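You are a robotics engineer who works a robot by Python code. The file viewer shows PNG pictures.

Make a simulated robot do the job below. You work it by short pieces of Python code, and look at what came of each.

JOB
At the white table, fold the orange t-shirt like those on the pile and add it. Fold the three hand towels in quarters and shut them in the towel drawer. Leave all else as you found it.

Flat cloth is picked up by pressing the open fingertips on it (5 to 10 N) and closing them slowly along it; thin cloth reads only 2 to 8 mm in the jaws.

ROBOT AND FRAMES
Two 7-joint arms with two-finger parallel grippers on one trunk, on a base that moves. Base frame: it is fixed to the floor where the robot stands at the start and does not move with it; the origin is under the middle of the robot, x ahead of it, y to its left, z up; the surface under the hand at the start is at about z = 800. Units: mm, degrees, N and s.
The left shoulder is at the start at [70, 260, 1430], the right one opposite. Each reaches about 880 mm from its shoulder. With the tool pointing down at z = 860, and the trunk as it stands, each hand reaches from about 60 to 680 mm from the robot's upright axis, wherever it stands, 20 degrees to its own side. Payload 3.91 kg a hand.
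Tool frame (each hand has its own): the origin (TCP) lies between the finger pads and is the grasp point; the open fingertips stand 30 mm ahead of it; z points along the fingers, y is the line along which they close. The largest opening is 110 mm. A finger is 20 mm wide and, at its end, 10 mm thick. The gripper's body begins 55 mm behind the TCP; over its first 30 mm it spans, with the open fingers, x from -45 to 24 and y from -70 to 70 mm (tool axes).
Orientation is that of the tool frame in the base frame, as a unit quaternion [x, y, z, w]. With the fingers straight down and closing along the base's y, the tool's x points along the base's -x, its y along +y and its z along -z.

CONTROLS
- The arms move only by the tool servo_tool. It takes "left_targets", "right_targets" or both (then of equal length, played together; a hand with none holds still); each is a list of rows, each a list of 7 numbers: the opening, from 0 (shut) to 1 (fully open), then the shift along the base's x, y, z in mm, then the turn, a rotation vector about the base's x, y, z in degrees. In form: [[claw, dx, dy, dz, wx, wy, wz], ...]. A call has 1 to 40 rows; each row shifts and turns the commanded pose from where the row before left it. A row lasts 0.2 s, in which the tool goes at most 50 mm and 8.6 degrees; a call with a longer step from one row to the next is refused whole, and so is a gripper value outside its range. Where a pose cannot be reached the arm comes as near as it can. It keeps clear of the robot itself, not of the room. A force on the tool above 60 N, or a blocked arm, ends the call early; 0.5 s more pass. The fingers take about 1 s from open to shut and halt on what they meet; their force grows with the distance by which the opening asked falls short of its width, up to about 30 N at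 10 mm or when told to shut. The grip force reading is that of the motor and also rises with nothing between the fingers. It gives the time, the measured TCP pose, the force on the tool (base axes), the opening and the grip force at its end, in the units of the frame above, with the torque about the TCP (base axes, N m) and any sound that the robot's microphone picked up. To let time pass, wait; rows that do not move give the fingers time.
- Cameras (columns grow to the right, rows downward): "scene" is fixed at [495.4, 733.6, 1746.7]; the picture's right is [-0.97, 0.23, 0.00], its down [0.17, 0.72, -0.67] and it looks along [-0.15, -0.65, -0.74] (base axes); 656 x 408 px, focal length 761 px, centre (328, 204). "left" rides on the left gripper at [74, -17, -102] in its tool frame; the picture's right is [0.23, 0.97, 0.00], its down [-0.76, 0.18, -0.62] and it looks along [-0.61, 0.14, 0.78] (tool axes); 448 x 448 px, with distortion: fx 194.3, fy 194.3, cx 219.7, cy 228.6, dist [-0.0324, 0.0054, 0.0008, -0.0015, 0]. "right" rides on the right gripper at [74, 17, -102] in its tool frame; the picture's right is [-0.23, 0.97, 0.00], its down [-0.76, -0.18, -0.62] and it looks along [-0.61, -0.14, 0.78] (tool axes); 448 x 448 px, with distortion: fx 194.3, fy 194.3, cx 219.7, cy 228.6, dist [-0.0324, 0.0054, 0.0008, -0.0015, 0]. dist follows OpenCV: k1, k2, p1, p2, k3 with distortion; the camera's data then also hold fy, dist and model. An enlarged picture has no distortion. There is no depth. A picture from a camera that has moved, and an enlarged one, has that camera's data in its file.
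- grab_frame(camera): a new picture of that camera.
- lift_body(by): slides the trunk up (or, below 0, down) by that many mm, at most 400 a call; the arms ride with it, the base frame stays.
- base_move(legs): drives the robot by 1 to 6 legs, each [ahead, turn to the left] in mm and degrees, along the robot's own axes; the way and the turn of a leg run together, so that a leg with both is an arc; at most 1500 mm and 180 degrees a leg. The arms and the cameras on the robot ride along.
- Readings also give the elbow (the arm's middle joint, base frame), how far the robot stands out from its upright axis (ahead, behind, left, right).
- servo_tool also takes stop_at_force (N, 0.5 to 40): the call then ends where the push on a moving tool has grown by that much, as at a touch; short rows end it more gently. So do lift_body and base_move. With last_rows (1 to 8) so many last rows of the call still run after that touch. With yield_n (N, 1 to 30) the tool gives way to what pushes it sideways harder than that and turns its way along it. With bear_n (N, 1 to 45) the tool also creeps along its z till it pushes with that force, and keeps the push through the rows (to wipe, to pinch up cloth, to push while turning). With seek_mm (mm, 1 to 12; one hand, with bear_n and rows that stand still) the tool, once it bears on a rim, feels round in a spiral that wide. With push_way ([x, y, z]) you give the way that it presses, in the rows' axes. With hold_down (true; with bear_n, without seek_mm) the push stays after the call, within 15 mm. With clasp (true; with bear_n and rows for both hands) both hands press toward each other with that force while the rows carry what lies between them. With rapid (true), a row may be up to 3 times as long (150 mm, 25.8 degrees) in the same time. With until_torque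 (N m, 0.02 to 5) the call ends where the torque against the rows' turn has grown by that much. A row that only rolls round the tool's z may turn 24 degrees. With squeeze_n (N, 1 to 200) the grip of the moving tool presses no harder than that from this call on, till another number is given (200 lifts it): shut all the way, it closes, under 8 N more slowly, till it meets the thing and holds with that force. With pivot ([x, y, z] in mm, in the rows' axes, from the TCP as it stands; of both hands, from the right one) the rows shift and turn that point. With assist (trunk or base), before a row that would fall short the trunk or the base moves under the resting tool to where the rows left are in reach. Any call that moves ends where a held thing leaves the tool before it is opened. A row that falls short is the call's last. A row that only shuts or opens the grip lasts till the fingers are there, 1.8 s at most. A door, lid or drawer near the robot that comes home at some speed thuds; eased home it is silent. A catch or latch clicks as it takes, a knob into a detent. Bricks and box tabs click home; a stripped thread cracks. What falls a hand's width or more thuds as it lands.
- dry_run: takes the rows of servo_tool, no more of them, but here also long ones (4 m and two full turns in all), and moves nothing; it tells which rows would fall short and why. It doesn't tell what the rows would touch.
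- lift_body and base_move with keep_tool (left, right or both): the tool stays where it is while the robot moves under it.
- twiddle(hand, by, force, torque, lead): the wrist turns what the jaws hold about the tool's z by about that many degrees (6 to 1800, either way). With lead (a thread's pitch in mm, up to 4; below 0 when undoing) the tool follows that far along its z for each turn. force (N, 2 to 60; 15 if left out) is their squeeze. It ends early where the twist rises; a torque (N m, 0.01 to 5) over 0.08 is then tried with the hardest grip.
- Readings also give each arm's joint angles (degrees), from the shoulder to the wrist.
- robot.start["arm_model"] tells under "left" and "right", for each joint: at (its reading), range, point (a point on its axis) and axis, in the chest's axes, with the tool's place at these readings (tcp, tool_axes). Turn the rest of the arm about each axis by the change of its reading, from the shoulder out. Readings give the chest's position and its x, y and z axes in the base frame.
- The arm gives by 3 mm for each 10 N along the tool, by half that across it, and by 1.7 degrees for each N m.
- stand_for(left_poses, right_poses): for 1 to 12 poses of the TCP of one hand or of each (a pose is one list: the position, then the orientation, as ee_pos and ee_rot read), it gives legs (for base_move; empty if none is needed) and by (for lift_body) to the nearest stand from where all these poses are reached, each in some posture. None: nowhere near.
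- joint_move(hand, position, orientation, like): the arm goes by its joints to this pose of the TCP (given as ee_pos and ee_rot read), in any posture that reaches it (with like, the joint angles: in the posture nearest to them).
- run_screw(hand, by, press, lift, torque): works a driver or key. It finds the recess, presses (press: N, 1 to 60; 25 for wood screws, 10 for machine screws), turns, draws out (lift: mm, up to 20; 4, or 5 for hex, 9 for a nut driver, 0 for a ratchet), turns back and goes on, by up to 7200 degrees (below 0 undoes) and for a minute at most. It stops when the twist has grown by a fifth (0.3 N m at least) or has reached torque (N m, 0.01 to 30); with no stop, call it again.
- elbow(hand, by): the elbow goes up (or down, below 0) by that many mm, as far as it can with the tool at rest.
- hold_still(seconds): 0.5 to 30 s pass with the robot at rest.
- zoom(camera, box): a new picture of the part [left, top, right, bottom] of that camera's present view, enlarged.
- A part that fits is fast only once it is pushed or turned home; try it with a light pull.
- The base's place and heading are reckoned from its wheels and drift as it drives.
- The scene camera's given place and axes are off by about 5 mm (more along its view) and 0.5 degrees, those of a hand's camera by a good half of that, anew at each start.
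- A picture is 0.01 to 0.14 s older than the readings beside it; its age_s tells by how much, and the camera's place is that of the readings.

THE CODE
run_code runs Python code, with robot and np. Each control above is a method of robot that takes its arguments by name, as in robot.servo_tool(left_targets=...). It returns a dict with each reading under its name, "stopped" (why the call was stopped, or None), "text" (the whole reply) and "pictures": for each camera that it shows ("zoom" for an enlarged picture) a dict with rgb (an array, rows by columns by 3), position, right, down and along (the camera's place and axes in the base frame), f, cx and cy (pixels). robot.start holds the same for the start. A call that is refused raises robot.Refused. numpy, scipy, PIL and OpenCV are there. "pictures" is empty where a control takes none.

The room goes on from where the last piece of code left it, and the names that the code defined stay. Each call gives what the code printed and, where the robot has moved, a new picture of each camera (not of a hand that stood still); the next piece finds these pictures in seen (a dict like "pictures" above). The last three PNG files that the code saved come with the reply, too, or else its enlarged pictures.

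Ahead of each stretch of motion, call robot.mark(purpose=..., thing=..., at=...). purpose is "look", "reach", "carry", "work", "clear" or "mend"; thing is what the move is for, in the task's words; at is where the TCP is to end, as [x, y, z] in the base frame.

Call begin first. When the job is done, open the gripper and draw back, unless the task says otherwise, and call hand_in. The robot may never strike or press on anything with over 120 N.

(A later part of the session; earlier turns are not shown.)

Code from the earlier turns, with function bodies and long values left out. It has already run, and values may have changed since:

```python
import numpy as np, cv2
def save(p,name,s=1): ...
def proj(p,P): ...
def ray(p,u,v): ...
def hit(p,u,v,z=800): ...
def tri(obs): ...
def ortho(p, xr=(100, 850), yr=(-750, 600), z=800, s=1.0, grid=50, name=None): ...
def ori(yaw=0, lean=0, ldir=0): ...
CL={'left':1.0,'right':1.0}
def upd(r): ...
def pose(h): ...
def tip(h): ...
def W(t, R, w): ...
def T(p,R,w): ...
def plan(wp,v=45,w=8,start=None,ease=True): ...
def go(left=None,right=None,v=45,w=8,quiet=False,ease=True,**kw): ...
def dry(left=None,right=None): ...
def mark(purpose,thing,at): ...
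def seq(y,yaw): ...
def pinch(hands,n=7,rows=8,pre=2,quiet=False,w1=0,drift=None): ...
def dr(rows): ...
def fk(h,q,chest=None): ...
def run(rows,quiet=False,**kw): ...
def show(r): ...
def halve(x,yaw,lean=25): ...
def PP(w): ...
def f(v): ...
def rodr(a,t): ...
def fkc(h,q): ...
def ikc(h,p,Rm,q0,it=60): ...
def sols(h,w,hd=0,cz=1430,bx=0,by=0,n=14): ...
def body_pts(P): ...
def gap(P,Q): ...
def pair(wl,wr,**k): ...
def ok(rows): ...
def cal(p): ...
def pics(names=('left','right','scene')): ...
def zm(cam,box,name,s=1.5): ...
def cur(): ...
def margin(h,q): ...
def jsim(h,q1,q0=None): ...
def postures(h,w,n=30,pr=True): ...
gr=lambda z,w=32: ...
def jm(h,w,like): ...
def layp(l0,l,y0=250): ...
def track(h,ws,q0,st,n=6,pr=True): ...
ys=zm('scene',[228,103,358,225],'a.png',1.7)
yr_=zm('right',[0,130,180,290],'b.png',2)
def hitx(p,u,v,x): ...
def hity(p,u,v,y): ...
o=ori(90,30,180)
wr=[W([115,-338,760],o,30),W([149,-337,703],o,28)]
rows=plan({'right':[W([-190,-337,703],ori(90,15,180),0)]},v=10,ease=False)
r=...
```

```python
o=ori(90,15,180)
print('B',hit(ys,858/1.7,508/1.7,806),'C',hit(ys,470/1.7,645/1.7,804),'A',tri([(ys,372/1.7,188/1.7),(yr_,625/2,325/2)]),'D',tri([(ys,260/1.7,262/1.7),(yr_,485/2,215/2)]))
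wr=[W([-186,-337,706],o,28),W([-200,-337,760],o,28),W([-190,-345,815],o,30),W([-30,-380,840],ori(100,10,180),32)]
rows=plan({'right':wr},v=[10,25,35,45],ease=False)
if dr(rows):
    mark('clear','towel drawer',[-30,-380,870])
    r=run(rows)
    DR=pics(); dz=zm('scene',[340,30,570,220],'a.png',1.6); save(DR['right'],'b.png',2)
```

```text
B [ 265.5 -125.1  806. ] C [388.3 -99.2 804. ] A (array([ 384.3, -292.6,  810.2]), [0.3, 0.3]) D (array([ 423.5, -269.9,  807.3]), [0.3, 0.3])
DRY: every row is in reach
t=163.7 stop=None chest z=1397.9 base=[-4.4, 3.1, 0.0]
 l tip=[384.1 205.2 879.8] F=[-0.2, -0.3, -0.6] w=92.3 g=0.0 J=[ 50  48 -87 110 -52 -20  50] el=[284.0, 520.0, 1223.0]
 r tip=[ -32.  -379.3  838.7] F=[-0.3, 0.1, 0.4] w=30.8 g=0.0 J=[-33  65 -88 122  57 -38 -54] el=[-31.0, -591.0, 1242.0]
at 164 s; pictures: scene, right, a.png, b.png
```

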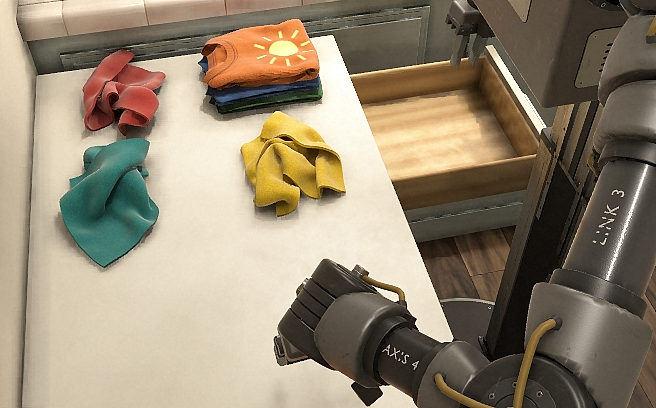

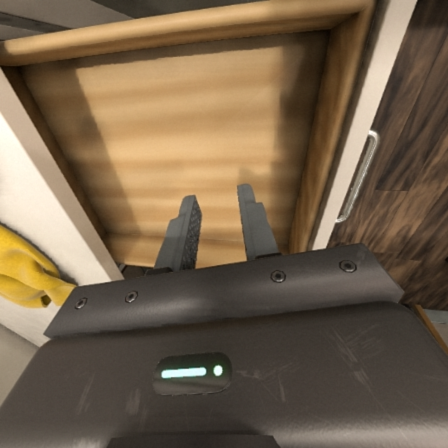

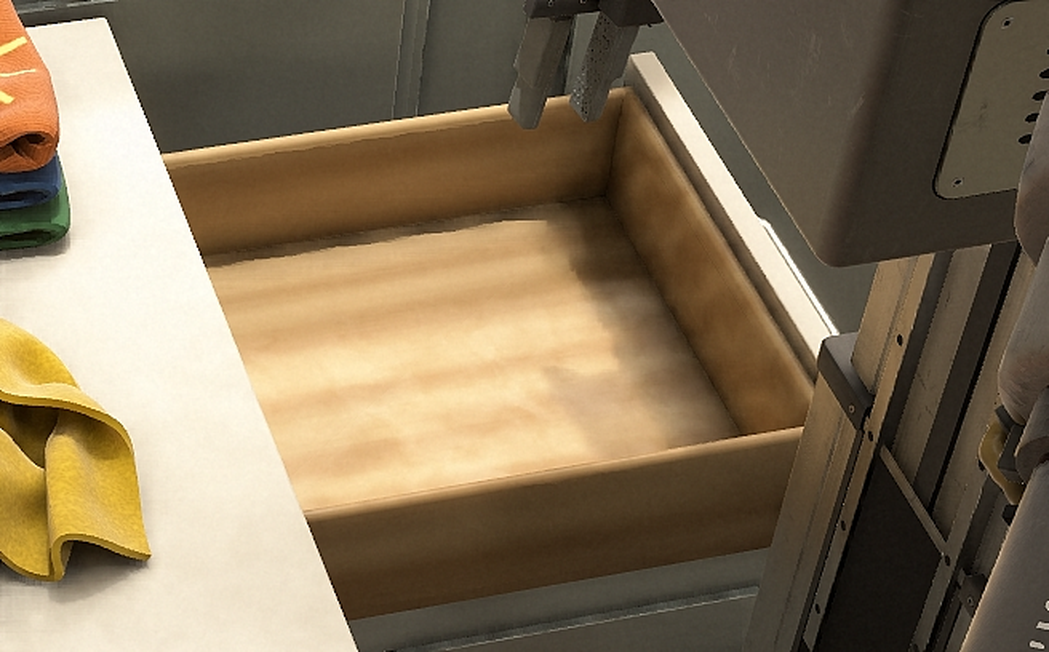

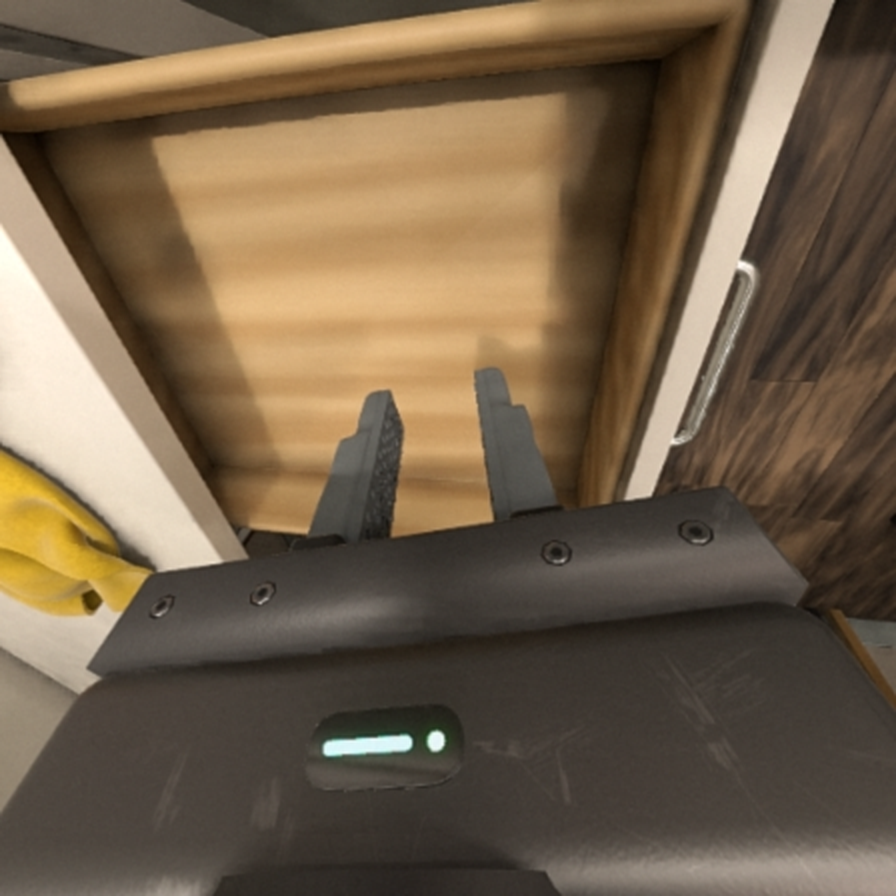

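```python
pr=DR['right']
c1=tri([(dz,607/1.6,197/1.6),(pr,662/2,60/2)]); print('floor corner',c1)
print('rim corner',tri([(dz,622/1.6,97/1.6),(pr,722/2,22/2)]))
zf=c1[0][2]
print([hit(pr,u/2,v/2,zf) for u,v in [(45,135),(215,465),(580,485)]])
print('near rim',hit(dz,560/1.6,468/1.6,750))
for yaw in (45,225):
    print(yaw); postures('right',W([275,-135,850],ori(yaw),0),n=24)
```

```text
floor corner (array([-129.1, -486.7,  677.4]), [1.0, 1.0])
rim corner (array([-127.3, -486.7,  756.6]), [0.5, 0.5])
[array([ 262.7, -485.1,  677.4]), array([ 269.3, -187.9,  677.4]), array([-131.4, -192.2,  677.4])]
near rim [  19.5 -191.   750. ]
45
0 [  77.    2. -144.  118.  -44.  -35.  153.] marg 3 el [ 432. -254. 1289.] dq 207 minz 814 mid [ 64.  -5. 855.]
1 [  63.   15. -120.  117.  -68.  -39.  146.] marg 16 el [ 395. -331. 1218.] dq 200 minz 808 mid [ 65. -56. 826.]
2 [  57.   18. -110.  116.  -77.  -41.  144.] marg 7 el [ 372. -349. 1188.] dq 198 minz 806 mid [ 62. -73. 818.]
3 [  13.   23.  -79.  117.   69. -109.  -34.] marg 6 el [ 157. -379. 1048.] dq 70 minz 787 mid [ 134. -289.  787.]
4 [   0.   19.  -58.  118.   43. -106.  -27.] marg 9 el [  88. -361. 1032.] dq 67 minz 785 mid [ 130. -263.  785.]
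5 [  -5.   16.  -49.  119.   29. -105.  -23.] marg 10 el [  59. -345. 1028.] dq 66 minz 785 mid [ 129. -246.  785.]
6 [  -9.   13.  -40.  119.   16. -104.  -19.] marg 11 el [  34. -323. 1025.] dq 66 minz 785 mid [ 130. -228.  785.]
7 [ -12.    9.  -33.  119.    4. -104.  -15.] marg 11 el [  17. -302. 1024.] dq 66 minz 784 mid [ 132. -212.  786.]
8 [ -17.   -5.  -12.  119.  -31. -105.   -4.] marg -2 el [ -12. -223. 1029.] dq 88 minz 785 mid [ 149. -163.  790.]
9 [ -16.  -17.    5.  117.  -60. -107.    4.] marg -14 el [  -4. -151. 1042.] dq 117 minz 786 mid [ 179. -133.  798.]
225
0 [  76.    4. -141.  118.  -47.  -35.  -28.] marg 6 el [ 430. -264. 1282.] dq 109 minz 813 mid [ 65. -11. 851.]
1 [  66.   13. -125.  117.  -63.  -38.  -33.] marg 21 el [ 405. -319. 1232.] dq 121 minz 809 mid [ 66. -47. 831.]
2 [  57.   18. -110.  116.  -76.  -41.  -36.] marg 8 el [ 373. -348. 1190.] dq 134 minz 806 mid [ 63. -72. 818.]
3 [   1.   20.  -59.  118.   44. -106.  152.] marg 9 el [  92. -363. 1033.] dq 207 minz 785 mid [ 130. -265.  785.]
4 [ -10.   12.  -38.  119.   12. -104.  162.] marg 10 el [  29. -318. 1025.] dq 217 minz 784 mid [ 130. -223.  785.]
at 164 s; pictures: none, as the robot has not moved
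```

```python
for mid in ([[150,-370,880],140],[[200,-350,890],150],[[200,-350,890],180],[[250,-330,900],160]):
    wr=[W(mid[0],ori(mid[1],12,200),32),W([278,-140,870],ori(225,8,-60),34)]
    t=ok(plan({'right':wr+[W([272,-131,802],ori(225,5,135),34)]},v=45)); print(t[:200])
    if t.startswith('every'): break
if t.startswith('every'):
    mark('reach','yellow hand towel',[272,-132,835])
    r=go(right=wr)
    yr_=zm('right',[130,100,330,280],'a.png',2)
```

```text
every row is in reach
t=167.5 stop=None chest z=1397.0 base=[-4.4, 3.1, 0.0]
 l tip=[384.6 205.3 879.3] F=[-0.3, -0.4, -0.5] w=92.3 g=0.0 J=[ 50  48 -87 110 -52 -20  50] el=[284.0, 521.0, 1222.0]
 r tip=[ 279.  -139.3  869.8] F=[0.2, -0.1, 0.6] w=33.7 g=0.0 J=[  58   26 -106  120  -69  -36  -46] el=[366.0, -400.0, 1205.0]
at 168 s; pictures: scene, right, a.png
```

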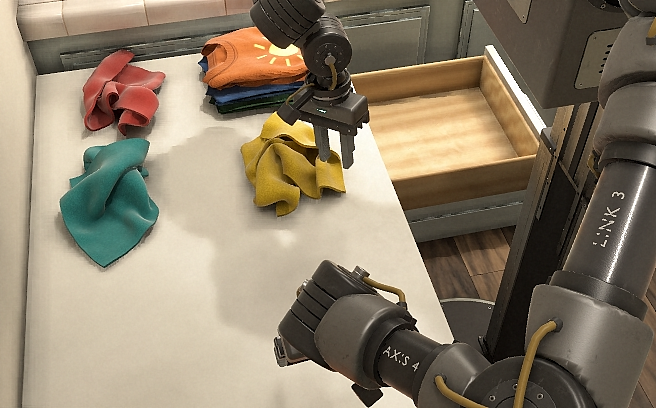

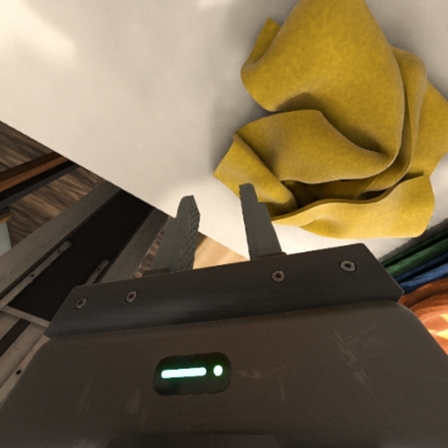

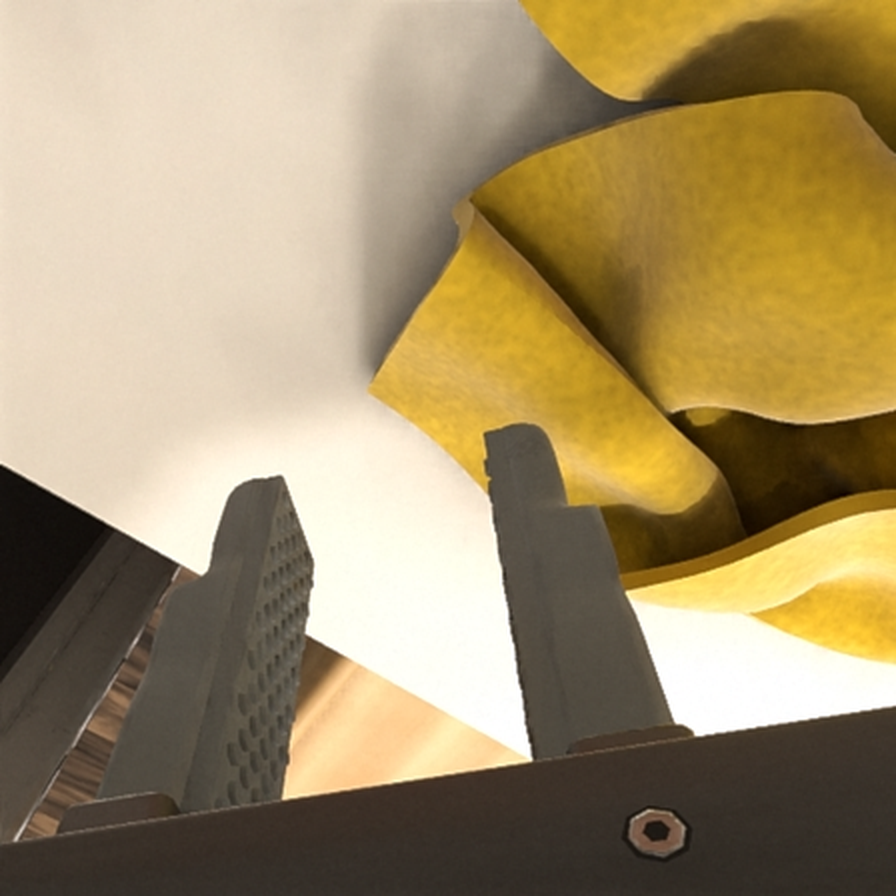

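```python
print('B',tri([(ys,858/1.7,505/1.7),(yr_,370/2,390/2)]))
print('ridge',tri([(ys,705/1.7,480/1.7),(yr_,462/2,215/2)]))
print('edge',tri([(ys,830/1.7,330/1.7),(yr_,610/2,580/2)]))
ortho(yr_,xr=(220,360),yr=(-220,-80),s=5,z=806,grid=10,name='a.png');
```

```text
B (array([ 262.9, -130.7,  802.1]), [1.4, 1.4])
ridge (array([ 312.5, -125.9,  828.1]), [0.5, 0.5])
edge (array([ 249.5, -218.7,  790.4]), [2.5, 2.5])
at 168 s; pictures: a.png
```

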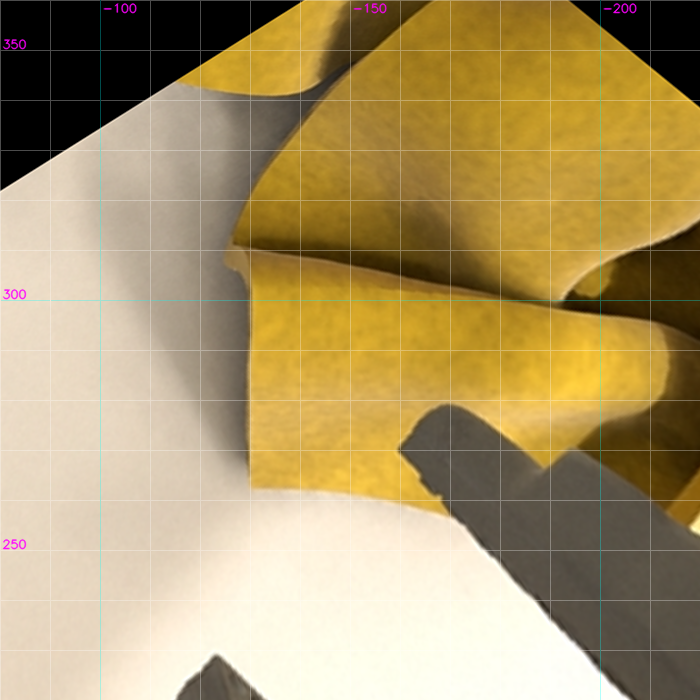

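```python
def corner_pose(c,az,z,w=36,yaw=None,lean=4,out=3):
    # c corner xy, az azimuth of the diagonal pointing into the cloth
    u=np.array([np.cos(np.radians(az)),np.sin(np.radians(az))]); m=np.array(c[:2])+u*(w/2-out)
    return W([m[0],m[1],z],ori(yaw,lean,az+180),w),u
w1,u=corner_pose([263.5,-130],-45,830,yaw=225); w2,u=corner_pose([263.5,-130],-45,805,yaw=225)
r=go(right=[w1,w2],v=[30,15],quiet=True)
r=run({'right':[[CL['right'],0,0,0,0,0,0]]*3},bear_n=8); print(r['right_ft_torque'])
z=zm('right',[150,120,310,260],'b.png',1.5)
r=pinch(['right'],n=8,pre=0,rows=8,drift={'right':[*(u*12),0]})
z=zm('right',[150,120,310,260],'a.png',1.5)
```

```text
t=170.3 stop=None chest z=1397.4 base=[-4.4, 3.1, 0.0]
 l tip=[384.6 205.5 879.4] F=[-0.3, -0.3, -1.0] w=92.3 g=0.0 J=[ 50  48 -87 110 -52 -20  50] el=[284.0, 521.0, 1223.0]
 r tip=[ 274.2 -141.4  803.8] F=[0.2, 0.2, 6.1] w=33.7 g=0.5 J=[  56   14 -119  108  -68  -46  -39] el=[371.0, -327.0, 1176.0]
   left_mean force : [-0.21, -0.29, -0.85]
   right_mean force : [-0.15, 0.03, 4.46]
[-0.01, -0.06, 0.02]
t=172.3 stop=None chest z=1397.3 base=[-4.4, 3.1, 0.0]
 l tip=[384.3 205.7 879.6] F=[-0.2, -0.2, -0.7] w=92.3 g=0.1 J=[ 50  48 -87 110 -52 -20  50] el=[284.0, 521.0, 1223.0]
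 r tip=[ 281.3 -148.7  803.8] F=[-1.5, 1.6, 7.4] w=6.8 g=7.6 J=[  57   16 -118  108  -66  -44  -43] el=[371.0, -340.0, 1181.0]
at 172 s; pictures: scene, right, b.png, a.png
```

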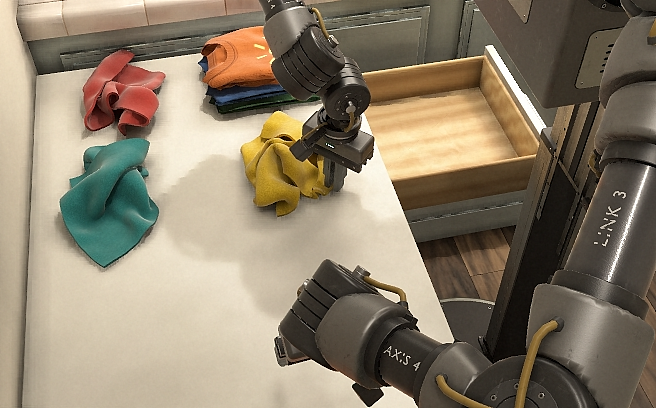

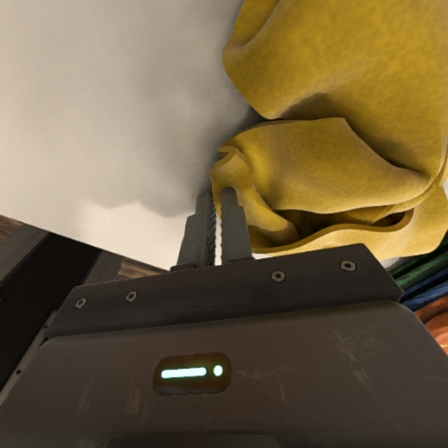

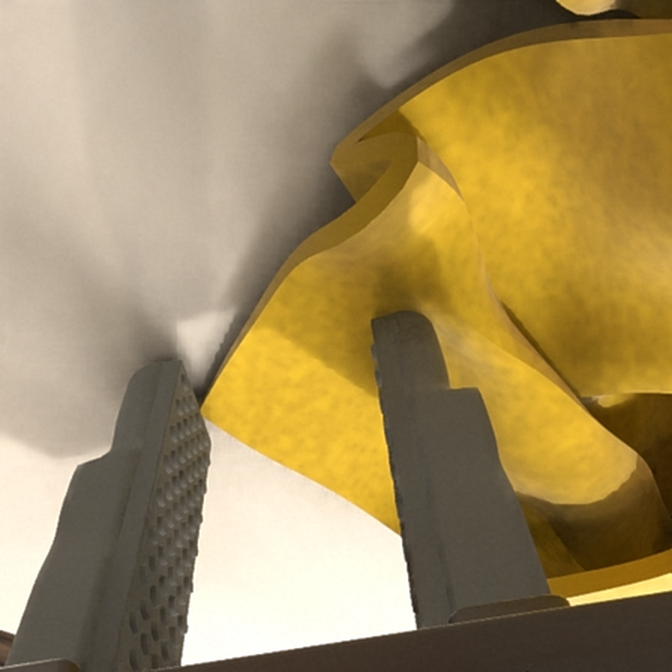

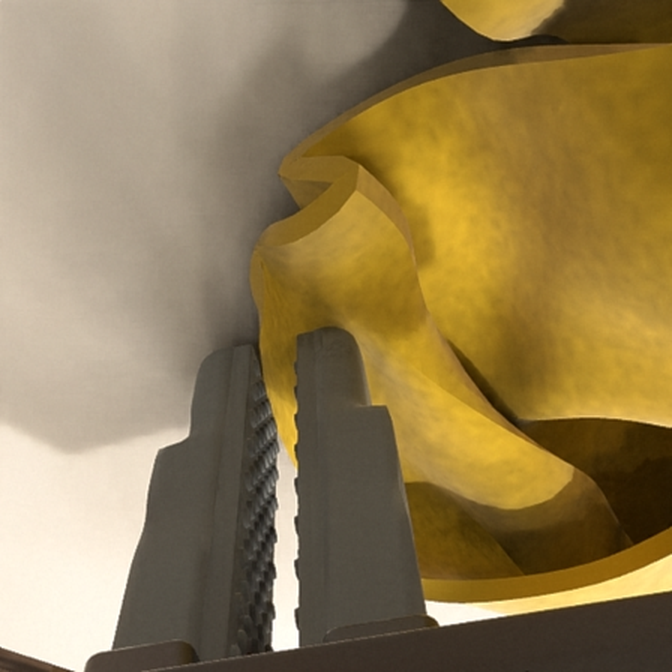

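```python
for l,yw in ((35,225),(45,250),(20,225)):
    wr=[W([290,-145,880],ori(225,4,135),0),W([390,-100,1050],ori(yw,l*.6,-100),0),W([470,-50,1230],ori(yw,l,-100),0)]
    rows=plan({'right':wr},v=38)
    if dr(rows):
        mark('work','yellow hand towel',[468,-67,1255])
        r=run(rows); break
z=zm('scene',[100,0,400,330],'a.png',1.6)
```

```text
DRY: every row is in reach
t=175.8 stop=None chest z=1396.4 base=[-4.4, 3.1, 0.0]
 l tip=[384.9 205.3 879.6] F=[-0.1, -0.4, -0.6] w=92.3 g=0.0 J=[ 50  48 -87 110 -52 -20  50] el=[284.0, 521.0, 1222.0]
 r tip=[ 470.8  -51.7 1228. ] F=[-0.3, 0.6, 0.1] w=2.9 g=29.5 J=[101  35 -89 122 -57   5 -43] el=[393.0, -449.0, 1459.0]
at 176 s; pictures: scene, right, a.png
```

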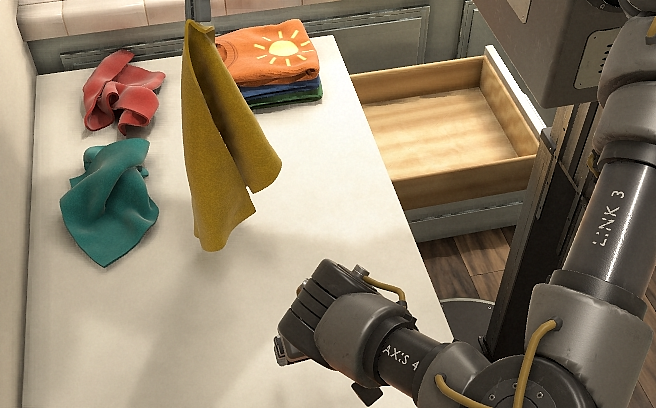

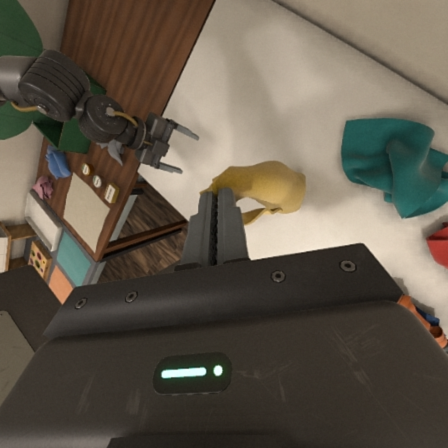

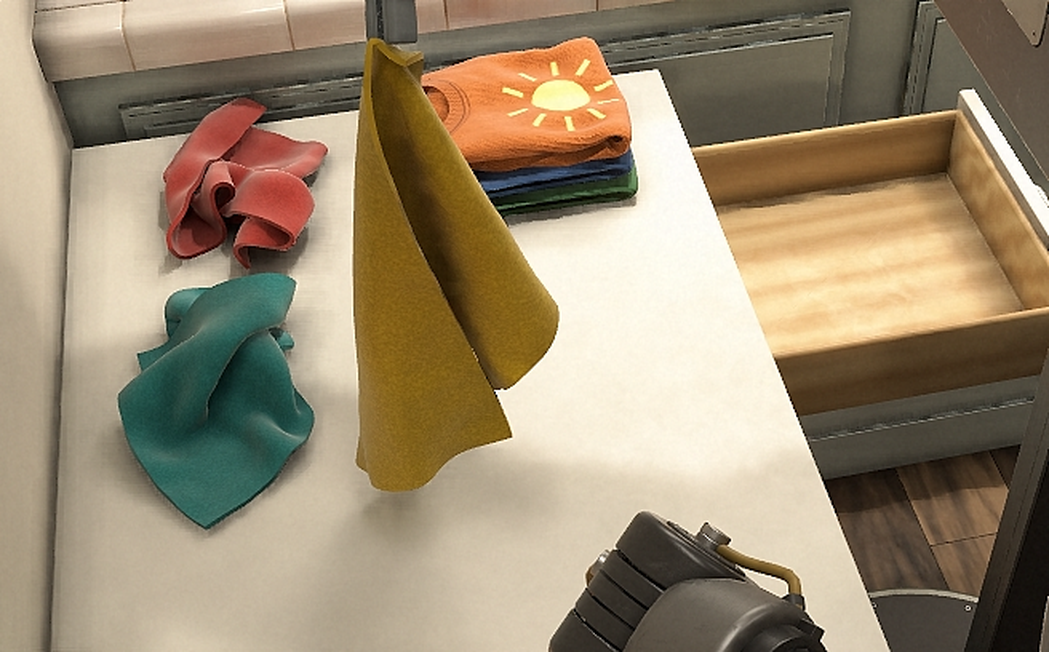

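```python
z1=zm('scene',[165,0,245,60],'a.png',1.3)
zr=zm('right',[170,130,320,250],'b.png',1.8)
PL=pics(['left']); save(PL['left'],'c.png',1.6)
```

```text
at 181 s; pictures: a.png, b.png, c.png
```

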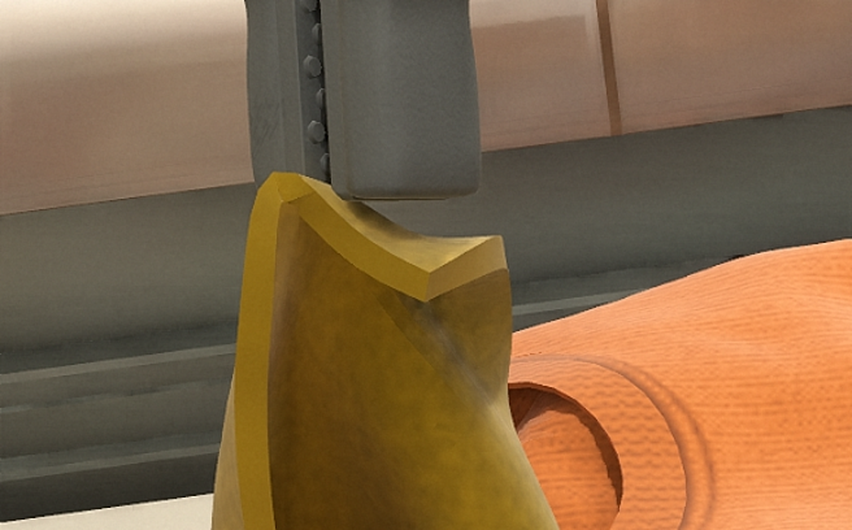

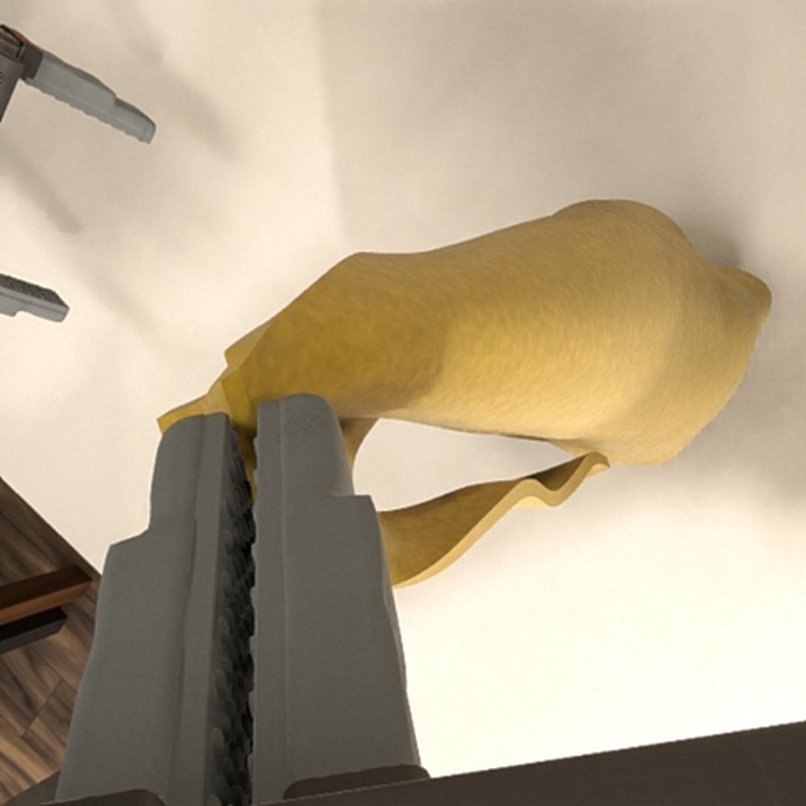

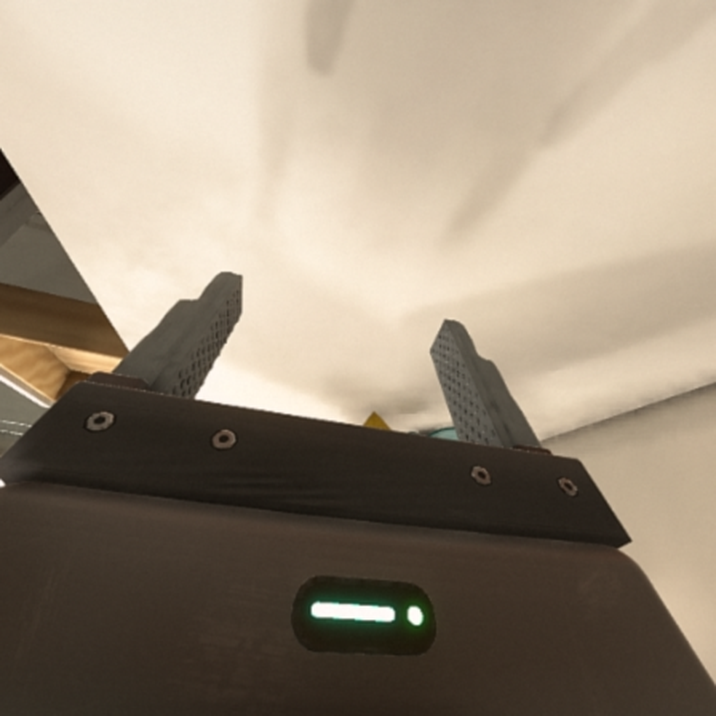

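```python
for nm,a in [('C',(511,437)),('A',(503,388)),('Aside',(558,315)),('bot',(400,490)),('left',(357,463))]:
    for b in [(228,355),(355,255),(605,460),(395,585),(620,200),(770,290),(660,463)]:
        X,res=tri([(z,a[0]/1.6,a[1]/1.6),(zr,b[0]/1.8,b[1]/1.8)])
        if res[0]<7: print(nm,b,X,res,np.linalg.norm(X-tip('right')).round())
print(tri([(PL['left'],373/1.6,412/1.6),(zr,605/1.8,460/1.8)]))
for zz in (900,930,960,990): 
    X=hit(z,511/1.6,437/1.6,zz); print(X,np.linalg.norm(X-tip('right')).round(),proj(zr,X)*1.8)
```

```text
Aside (395, 585) [380.7 -50.4 981.1] [1.4, 1.4] 263.0
left (620, 200) [540.3 -10.3 902.4] [2.6, 2.6] 336.0
left (770, 290) [547.9 -76.4 827.5] [0.7, 0.7] 409.0
(array([465.6, -64.1, 817. ]), [22.4, 22.4])
[428.5 -12.1 900. ] 333.0 [453.73024379 416.42339553]
[430.9  14.3 930. ] 308.0 [393.15679239 375.76322415]
[433.3  40.8 960. ] 286.0 [325.85361385 330.55320548]
[435.6  67.2 990. ] 268.0 [250.90521428 280.55755222]
at 181 s; pictures: none, as the robot has not moved
```

```python
def horiz(ld,lean=78): return ori(ld-180,lean,ld)
wr=[W([472,-35,1235],ori(200,35,-100),0),W([475,-20,1240],ori(180,35,-100),0)]
for ld in (125,110):
    wl=[W([420,200,940],ori(-75,50,105),70),W([450,165,980],horiz(ld),50)]
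    rows=plan({'left':wl,'right':wr},v=35,w=6)
    if dr(rows):
        mark('reach','yellow hand towel',[495,85,972])
        r=run(rows); break
zs=zm('scene',[110,60,330,330],'a.png',1.6)
zl=zm('left',[60,0,380,280],'b.png',2)
```

```text
DRY: every row is in reach
t=181.8 stop=stopped in row 3 (right hand): the held thing left the tool; the commanded pose is now the measured one chest z=1396.4 base=[-4.4, 3.1, 0.0]
 l tip=[398.1 204.1 903.1] F=[-0.5, -0.8, -1.0] w=81.7 g=0.0 J=[ 48  54 -83 111 -44 -13  47] el=[256.0, 546.0, 1231.0]
 r tip=[ 471.7  -46.  1230.1] F=[-0.4, 0.3, 0.5] w=0.0 g=23.1 J=[100  34 -88 121 -57   5 -34] el=[396.0, -444.0, 1458.0]
   stopped in row 3 (right hand) : the held thing left the tool; the commanded pose is now the measured one
at 182 s; pictures: scene, right, left, a.png, b.png
```

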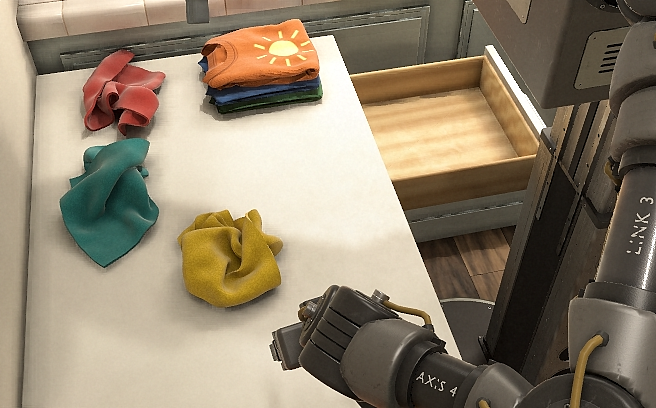

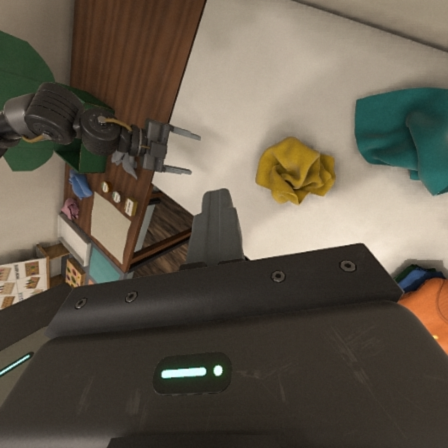

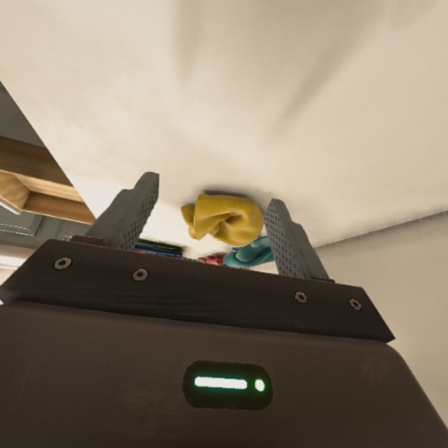

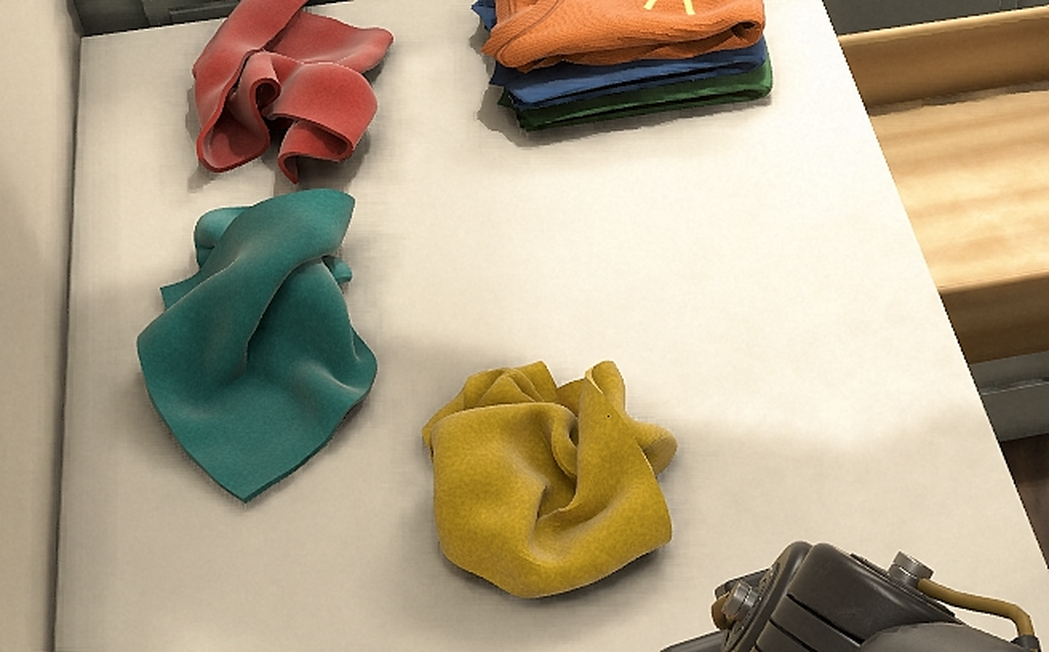

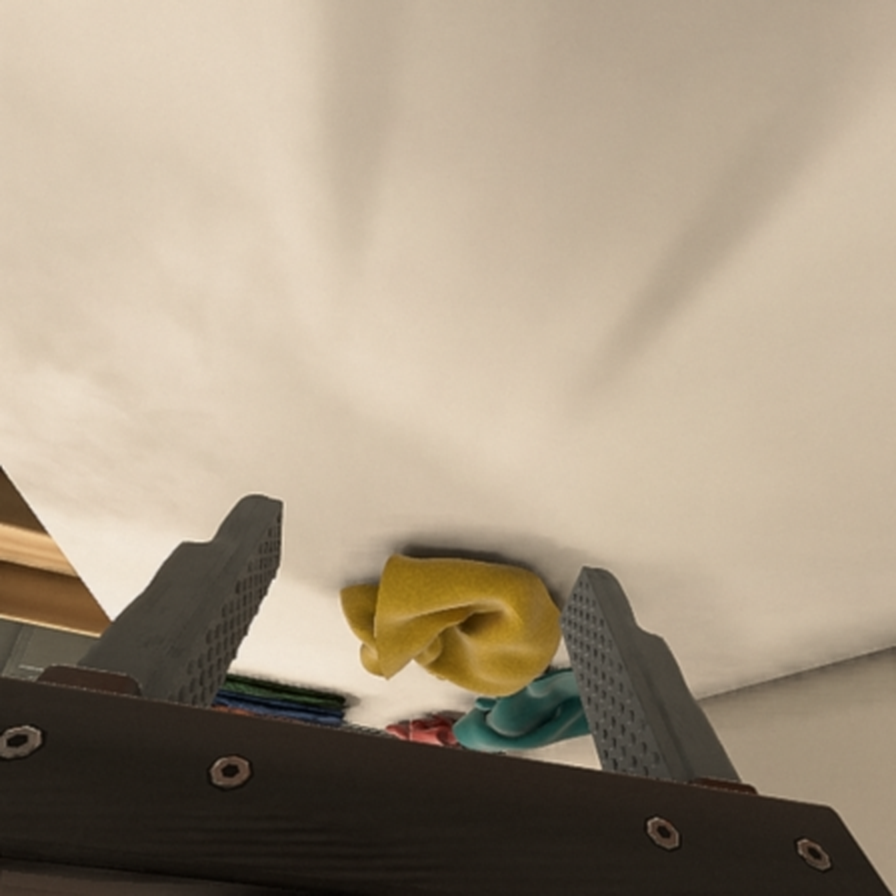

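```python
zs=zm('scene',[165,195,300,315],'a.png',1.7)
zr=zm('right',[250,125,342,217],'b.png',2)
zl=zm('left',[175,180,275,260],'c.png',2)
```

```text
at 182 s; pictures: a.png, b.png, c.png
```

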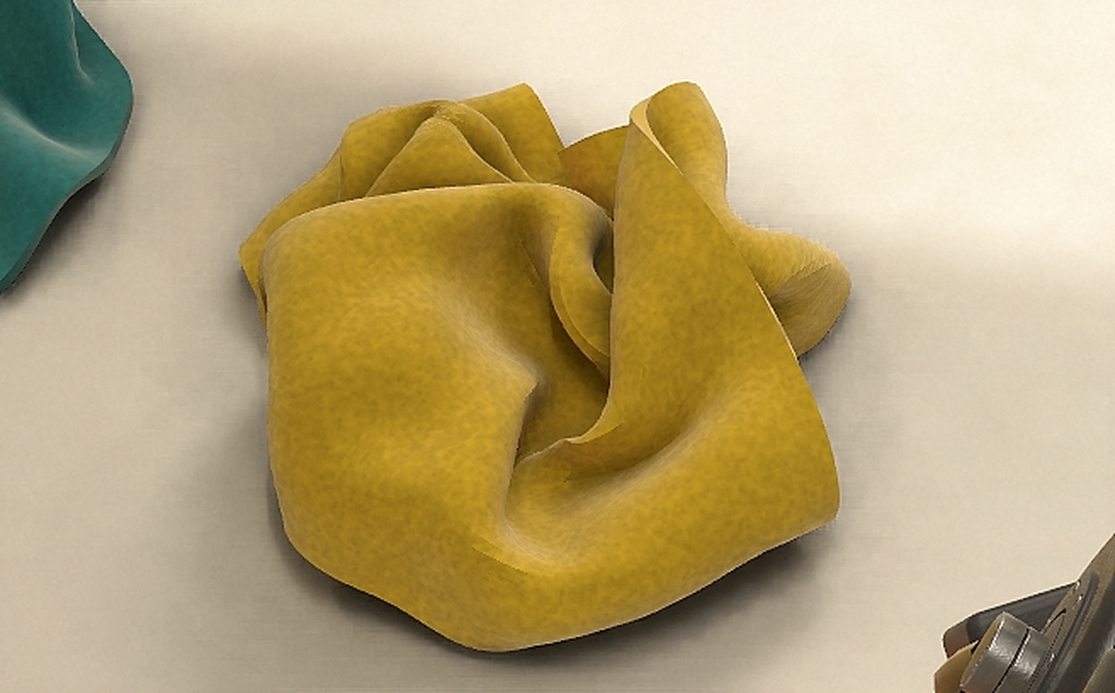

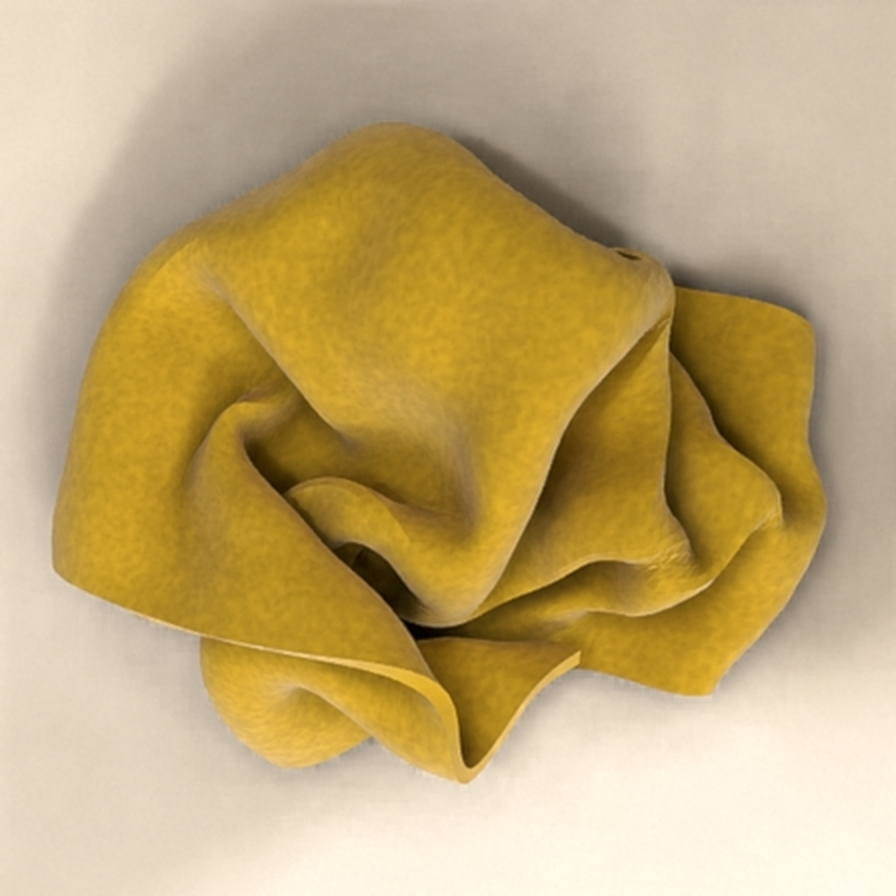

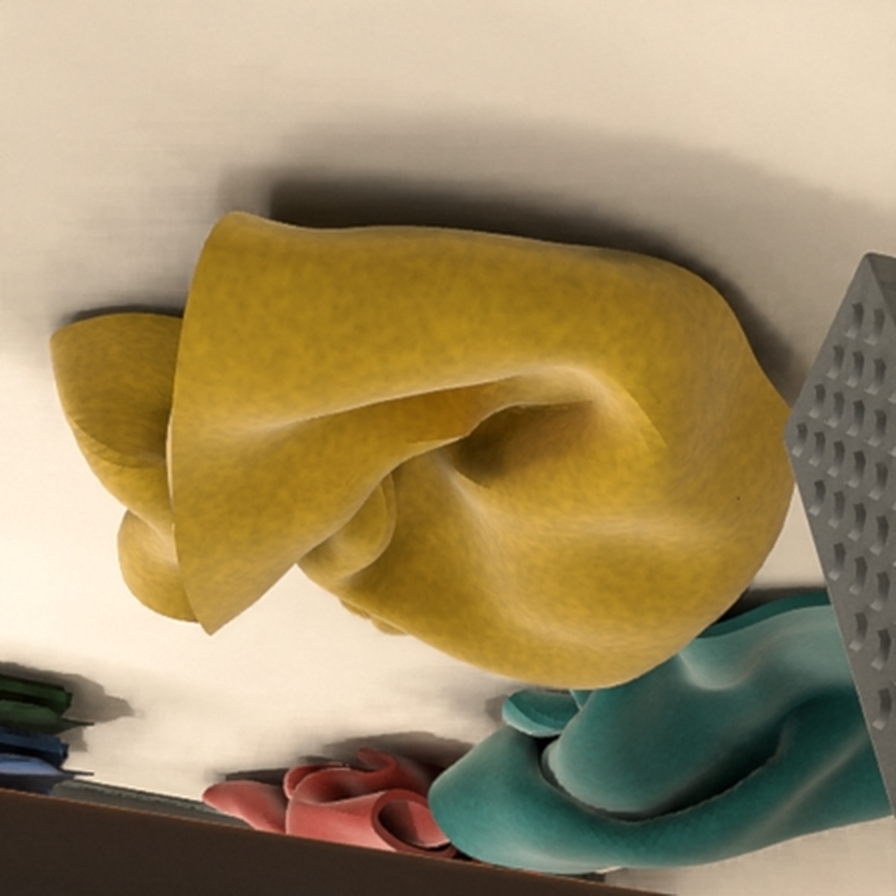

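```python
for a,b in [((560,152),(578,657)),((690,88),(465,775)),((636,112),(435,685)),((527,85),(712,693)),((628,127),(520,705)),((838,515),(55,570)),((240,250),(815,325)),((440,112),(690,560))]:
    print(tri([(zs,a[0]/1.7,a[1]/1.7),(zr,b[0]/2,b[1]/2)]))
ortho(zr,xr=(380,580),yr=(-130,70),s=4,z=825,grid=10,name='a.png');
```

```text
(array([460.6, -95.7, 815.1]), [1.6, 1.6])
(array([423.1, -91. , 837.6]), [1.3, 1.3])
(array([440.6, -71.7, 852.8]), [0.7, 0.7])
(array([ 467.6, -128.7,  808.5]), [0.1, 0.1])
(array([442.5, -91.5, 825.1]), [0.2, 0.2])
(array([405.8,  42.4, 810.8]), [3.2, 3.2])
(array([553.3, -92.7, 800. ]), [0.9, 0.9])
(array([ 493.6, -103.3,  831.1]), [0.3, 0.3])
at 182 s; pictures: a.png
```

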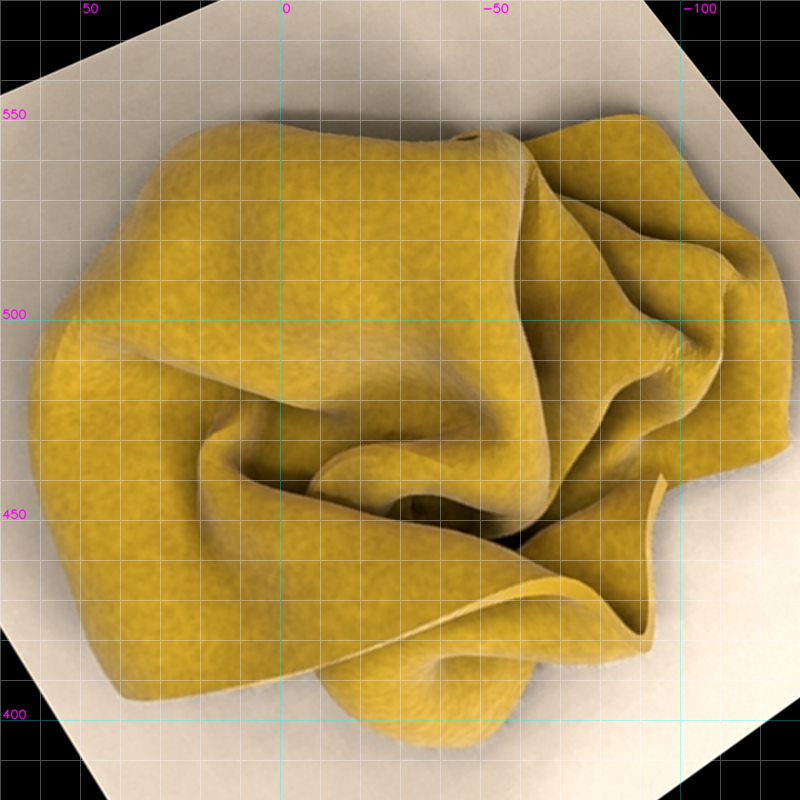

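```python
CL['left']=81.7/110; CL['right']=0
o=ori(180,20,-90)
wr=[W([460,-90,1000],ori(190,25,-95),30),W([450,-103,858],o,30)]
rows=plan({'right':wr},v=42)
if dr(plan({'right':wr+[W([450,-86,811],o,30)]},v=42)):
    mark('mend','yellow hand towel',[450,-96,839])
    r=run(rows)
    zr2=zm('right',[140,100,300,260],'b.png',2)
```

```text
DRY: every row is in reach
t=185.4 stop=None chest z=1396.0 base=[-4.4, 3.1, 0.0]
 l tip=[397.8 204.7 902.9] F=[-0.7, -0.8, -0.8] w=81.7 g=0.0 J=[ 48  54 -83 111 -44 -13  47] el=[257.0, 546.0, 1230.0]
 r tip=[ 449.5 -102.4  858.9] F=[-0.1, 0.3, 0.2] w=30.1 g=0.0 J=[  65   27 -105   93  -46  -14  -32] el=[384.0, -404.0, 1239.0]
at 185 s; pictures: scene, right, b.png
```

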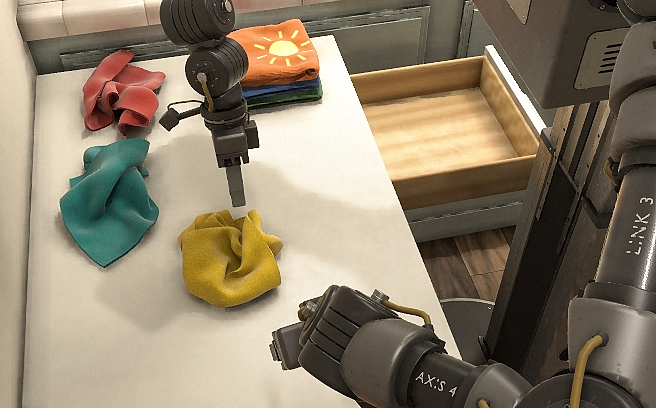

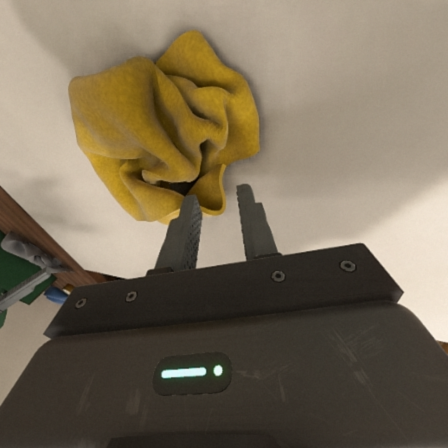

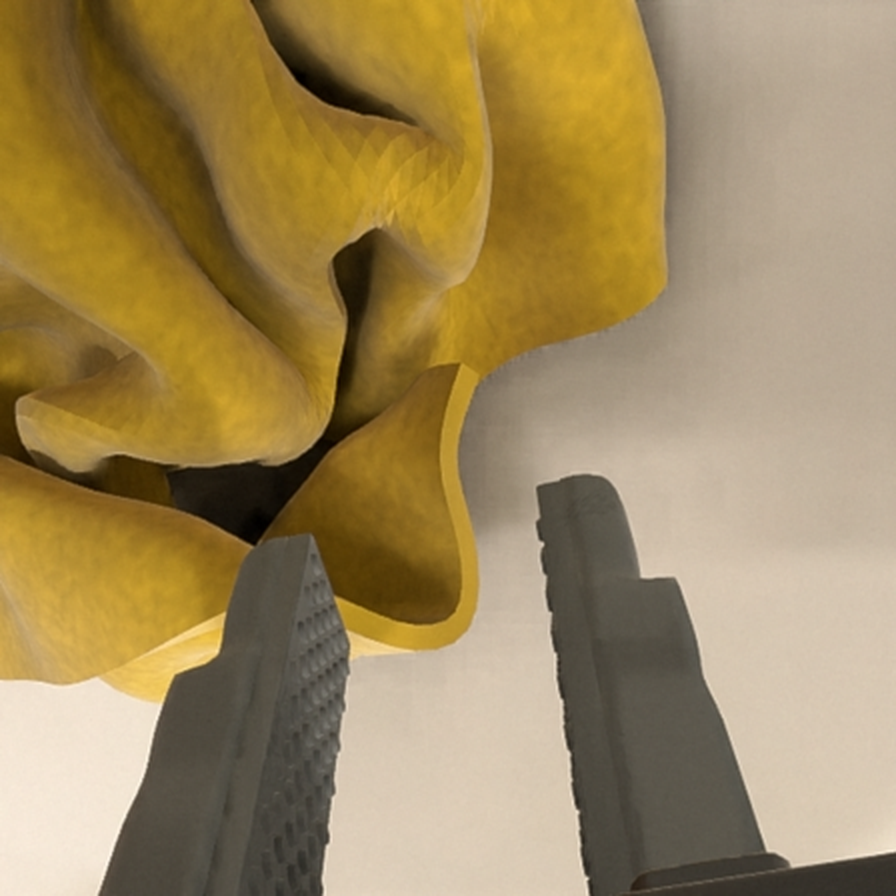

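```python
print('corner',tri([(zs,560/1.7,152/1.7),(zr,578/2,657/2),(zr2,465/2,367/2)]))
print('bend',tri([(zs,690/1.7,88/1.7),(zr,465/2,775/2),(zr2,462/2,632/2)]))
for zz in (802,808): print('low edge',hit(zr2,330/2,447/2,zz),hit(zr2,425/2,370/2,zz))
print('roll',tri([(zr,455/2,625/2),(zr2,315/2,435/2)]))
```

```text
corner (array([460.5, -94.8, 816.9]), [1.9, 1.7, 0.8])
bend (array([422.6, -91.4, 838. ]), [2.0, 0.8, 1.4])
low edge [440.1 -55.3 802. ] [454.1 -79.8 802. ]
low edge [443. -59. 808.] [456.4 -82.6 808. ]
roll (array([450.9, -64.7, 820.6]), [0.6, 0.6])
at 185 s; pictures: none, as the robot has not moved
```

```python
r=go(right=[W([447,-93,830],ori(180,15,-90),30),W([447,-86,806],ori(180,9,-90),30)],v=15,stop_at_force=5)
c0=CL['right']; n=6
r=run({'right':[[c0*(1-(i+1)/n),0,1.9,0.2,0,0,0] for i in range(n)]+[[0,0,0,0,0,0,0]]*2})
zr2=zm('right',[150,120,290,260],'b.png',2)
```

```text
t=188.2 stop=None chest z=1396.1 base=[-4.4, 3.1, 0.0]
 l tip=[397.6 204.8 903. ] F=[-0.7, -0.8, -1.0] w=81.7 g=0.1 J=[ 48  54 -83 111 -44 -13  47] el=[257.0, 546.0, 1230.0]
 r tip=[446.6 -86.3 807.3] F=[0.4, -0.4, 1.8] w=30.1 g=0.2 J=[  62   16 -108   82  -52  -19  -29] el=[394.0, -334.0, 1213.0]
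t=189.9 stop=None chest z=1396.0 base=[-4.4, 3.1, 0.0]
 l tip=[397.6 204.7 902.9] F=[-0.5, -0.9, -1.0] w=81.7 g=0.1 J=[ 48  54 -83 111 -44 -13  47] el=[257.0, 546.0, 1230.0]
 r tip=[446.2 -75.7 808.2] F=[-0.1, -1.0, 2.7] w=6.7 g=6.5 J=[  62   14 -108   81  -52  -19  -28] el=[396.0, -324.0, 1212.0]
   left_mean force : [-0.64, -0.81, -0.95]
   right_mean force : [0.18, -0.99, 3.1]
at 190 s; pictures: scene, right, b.png
```

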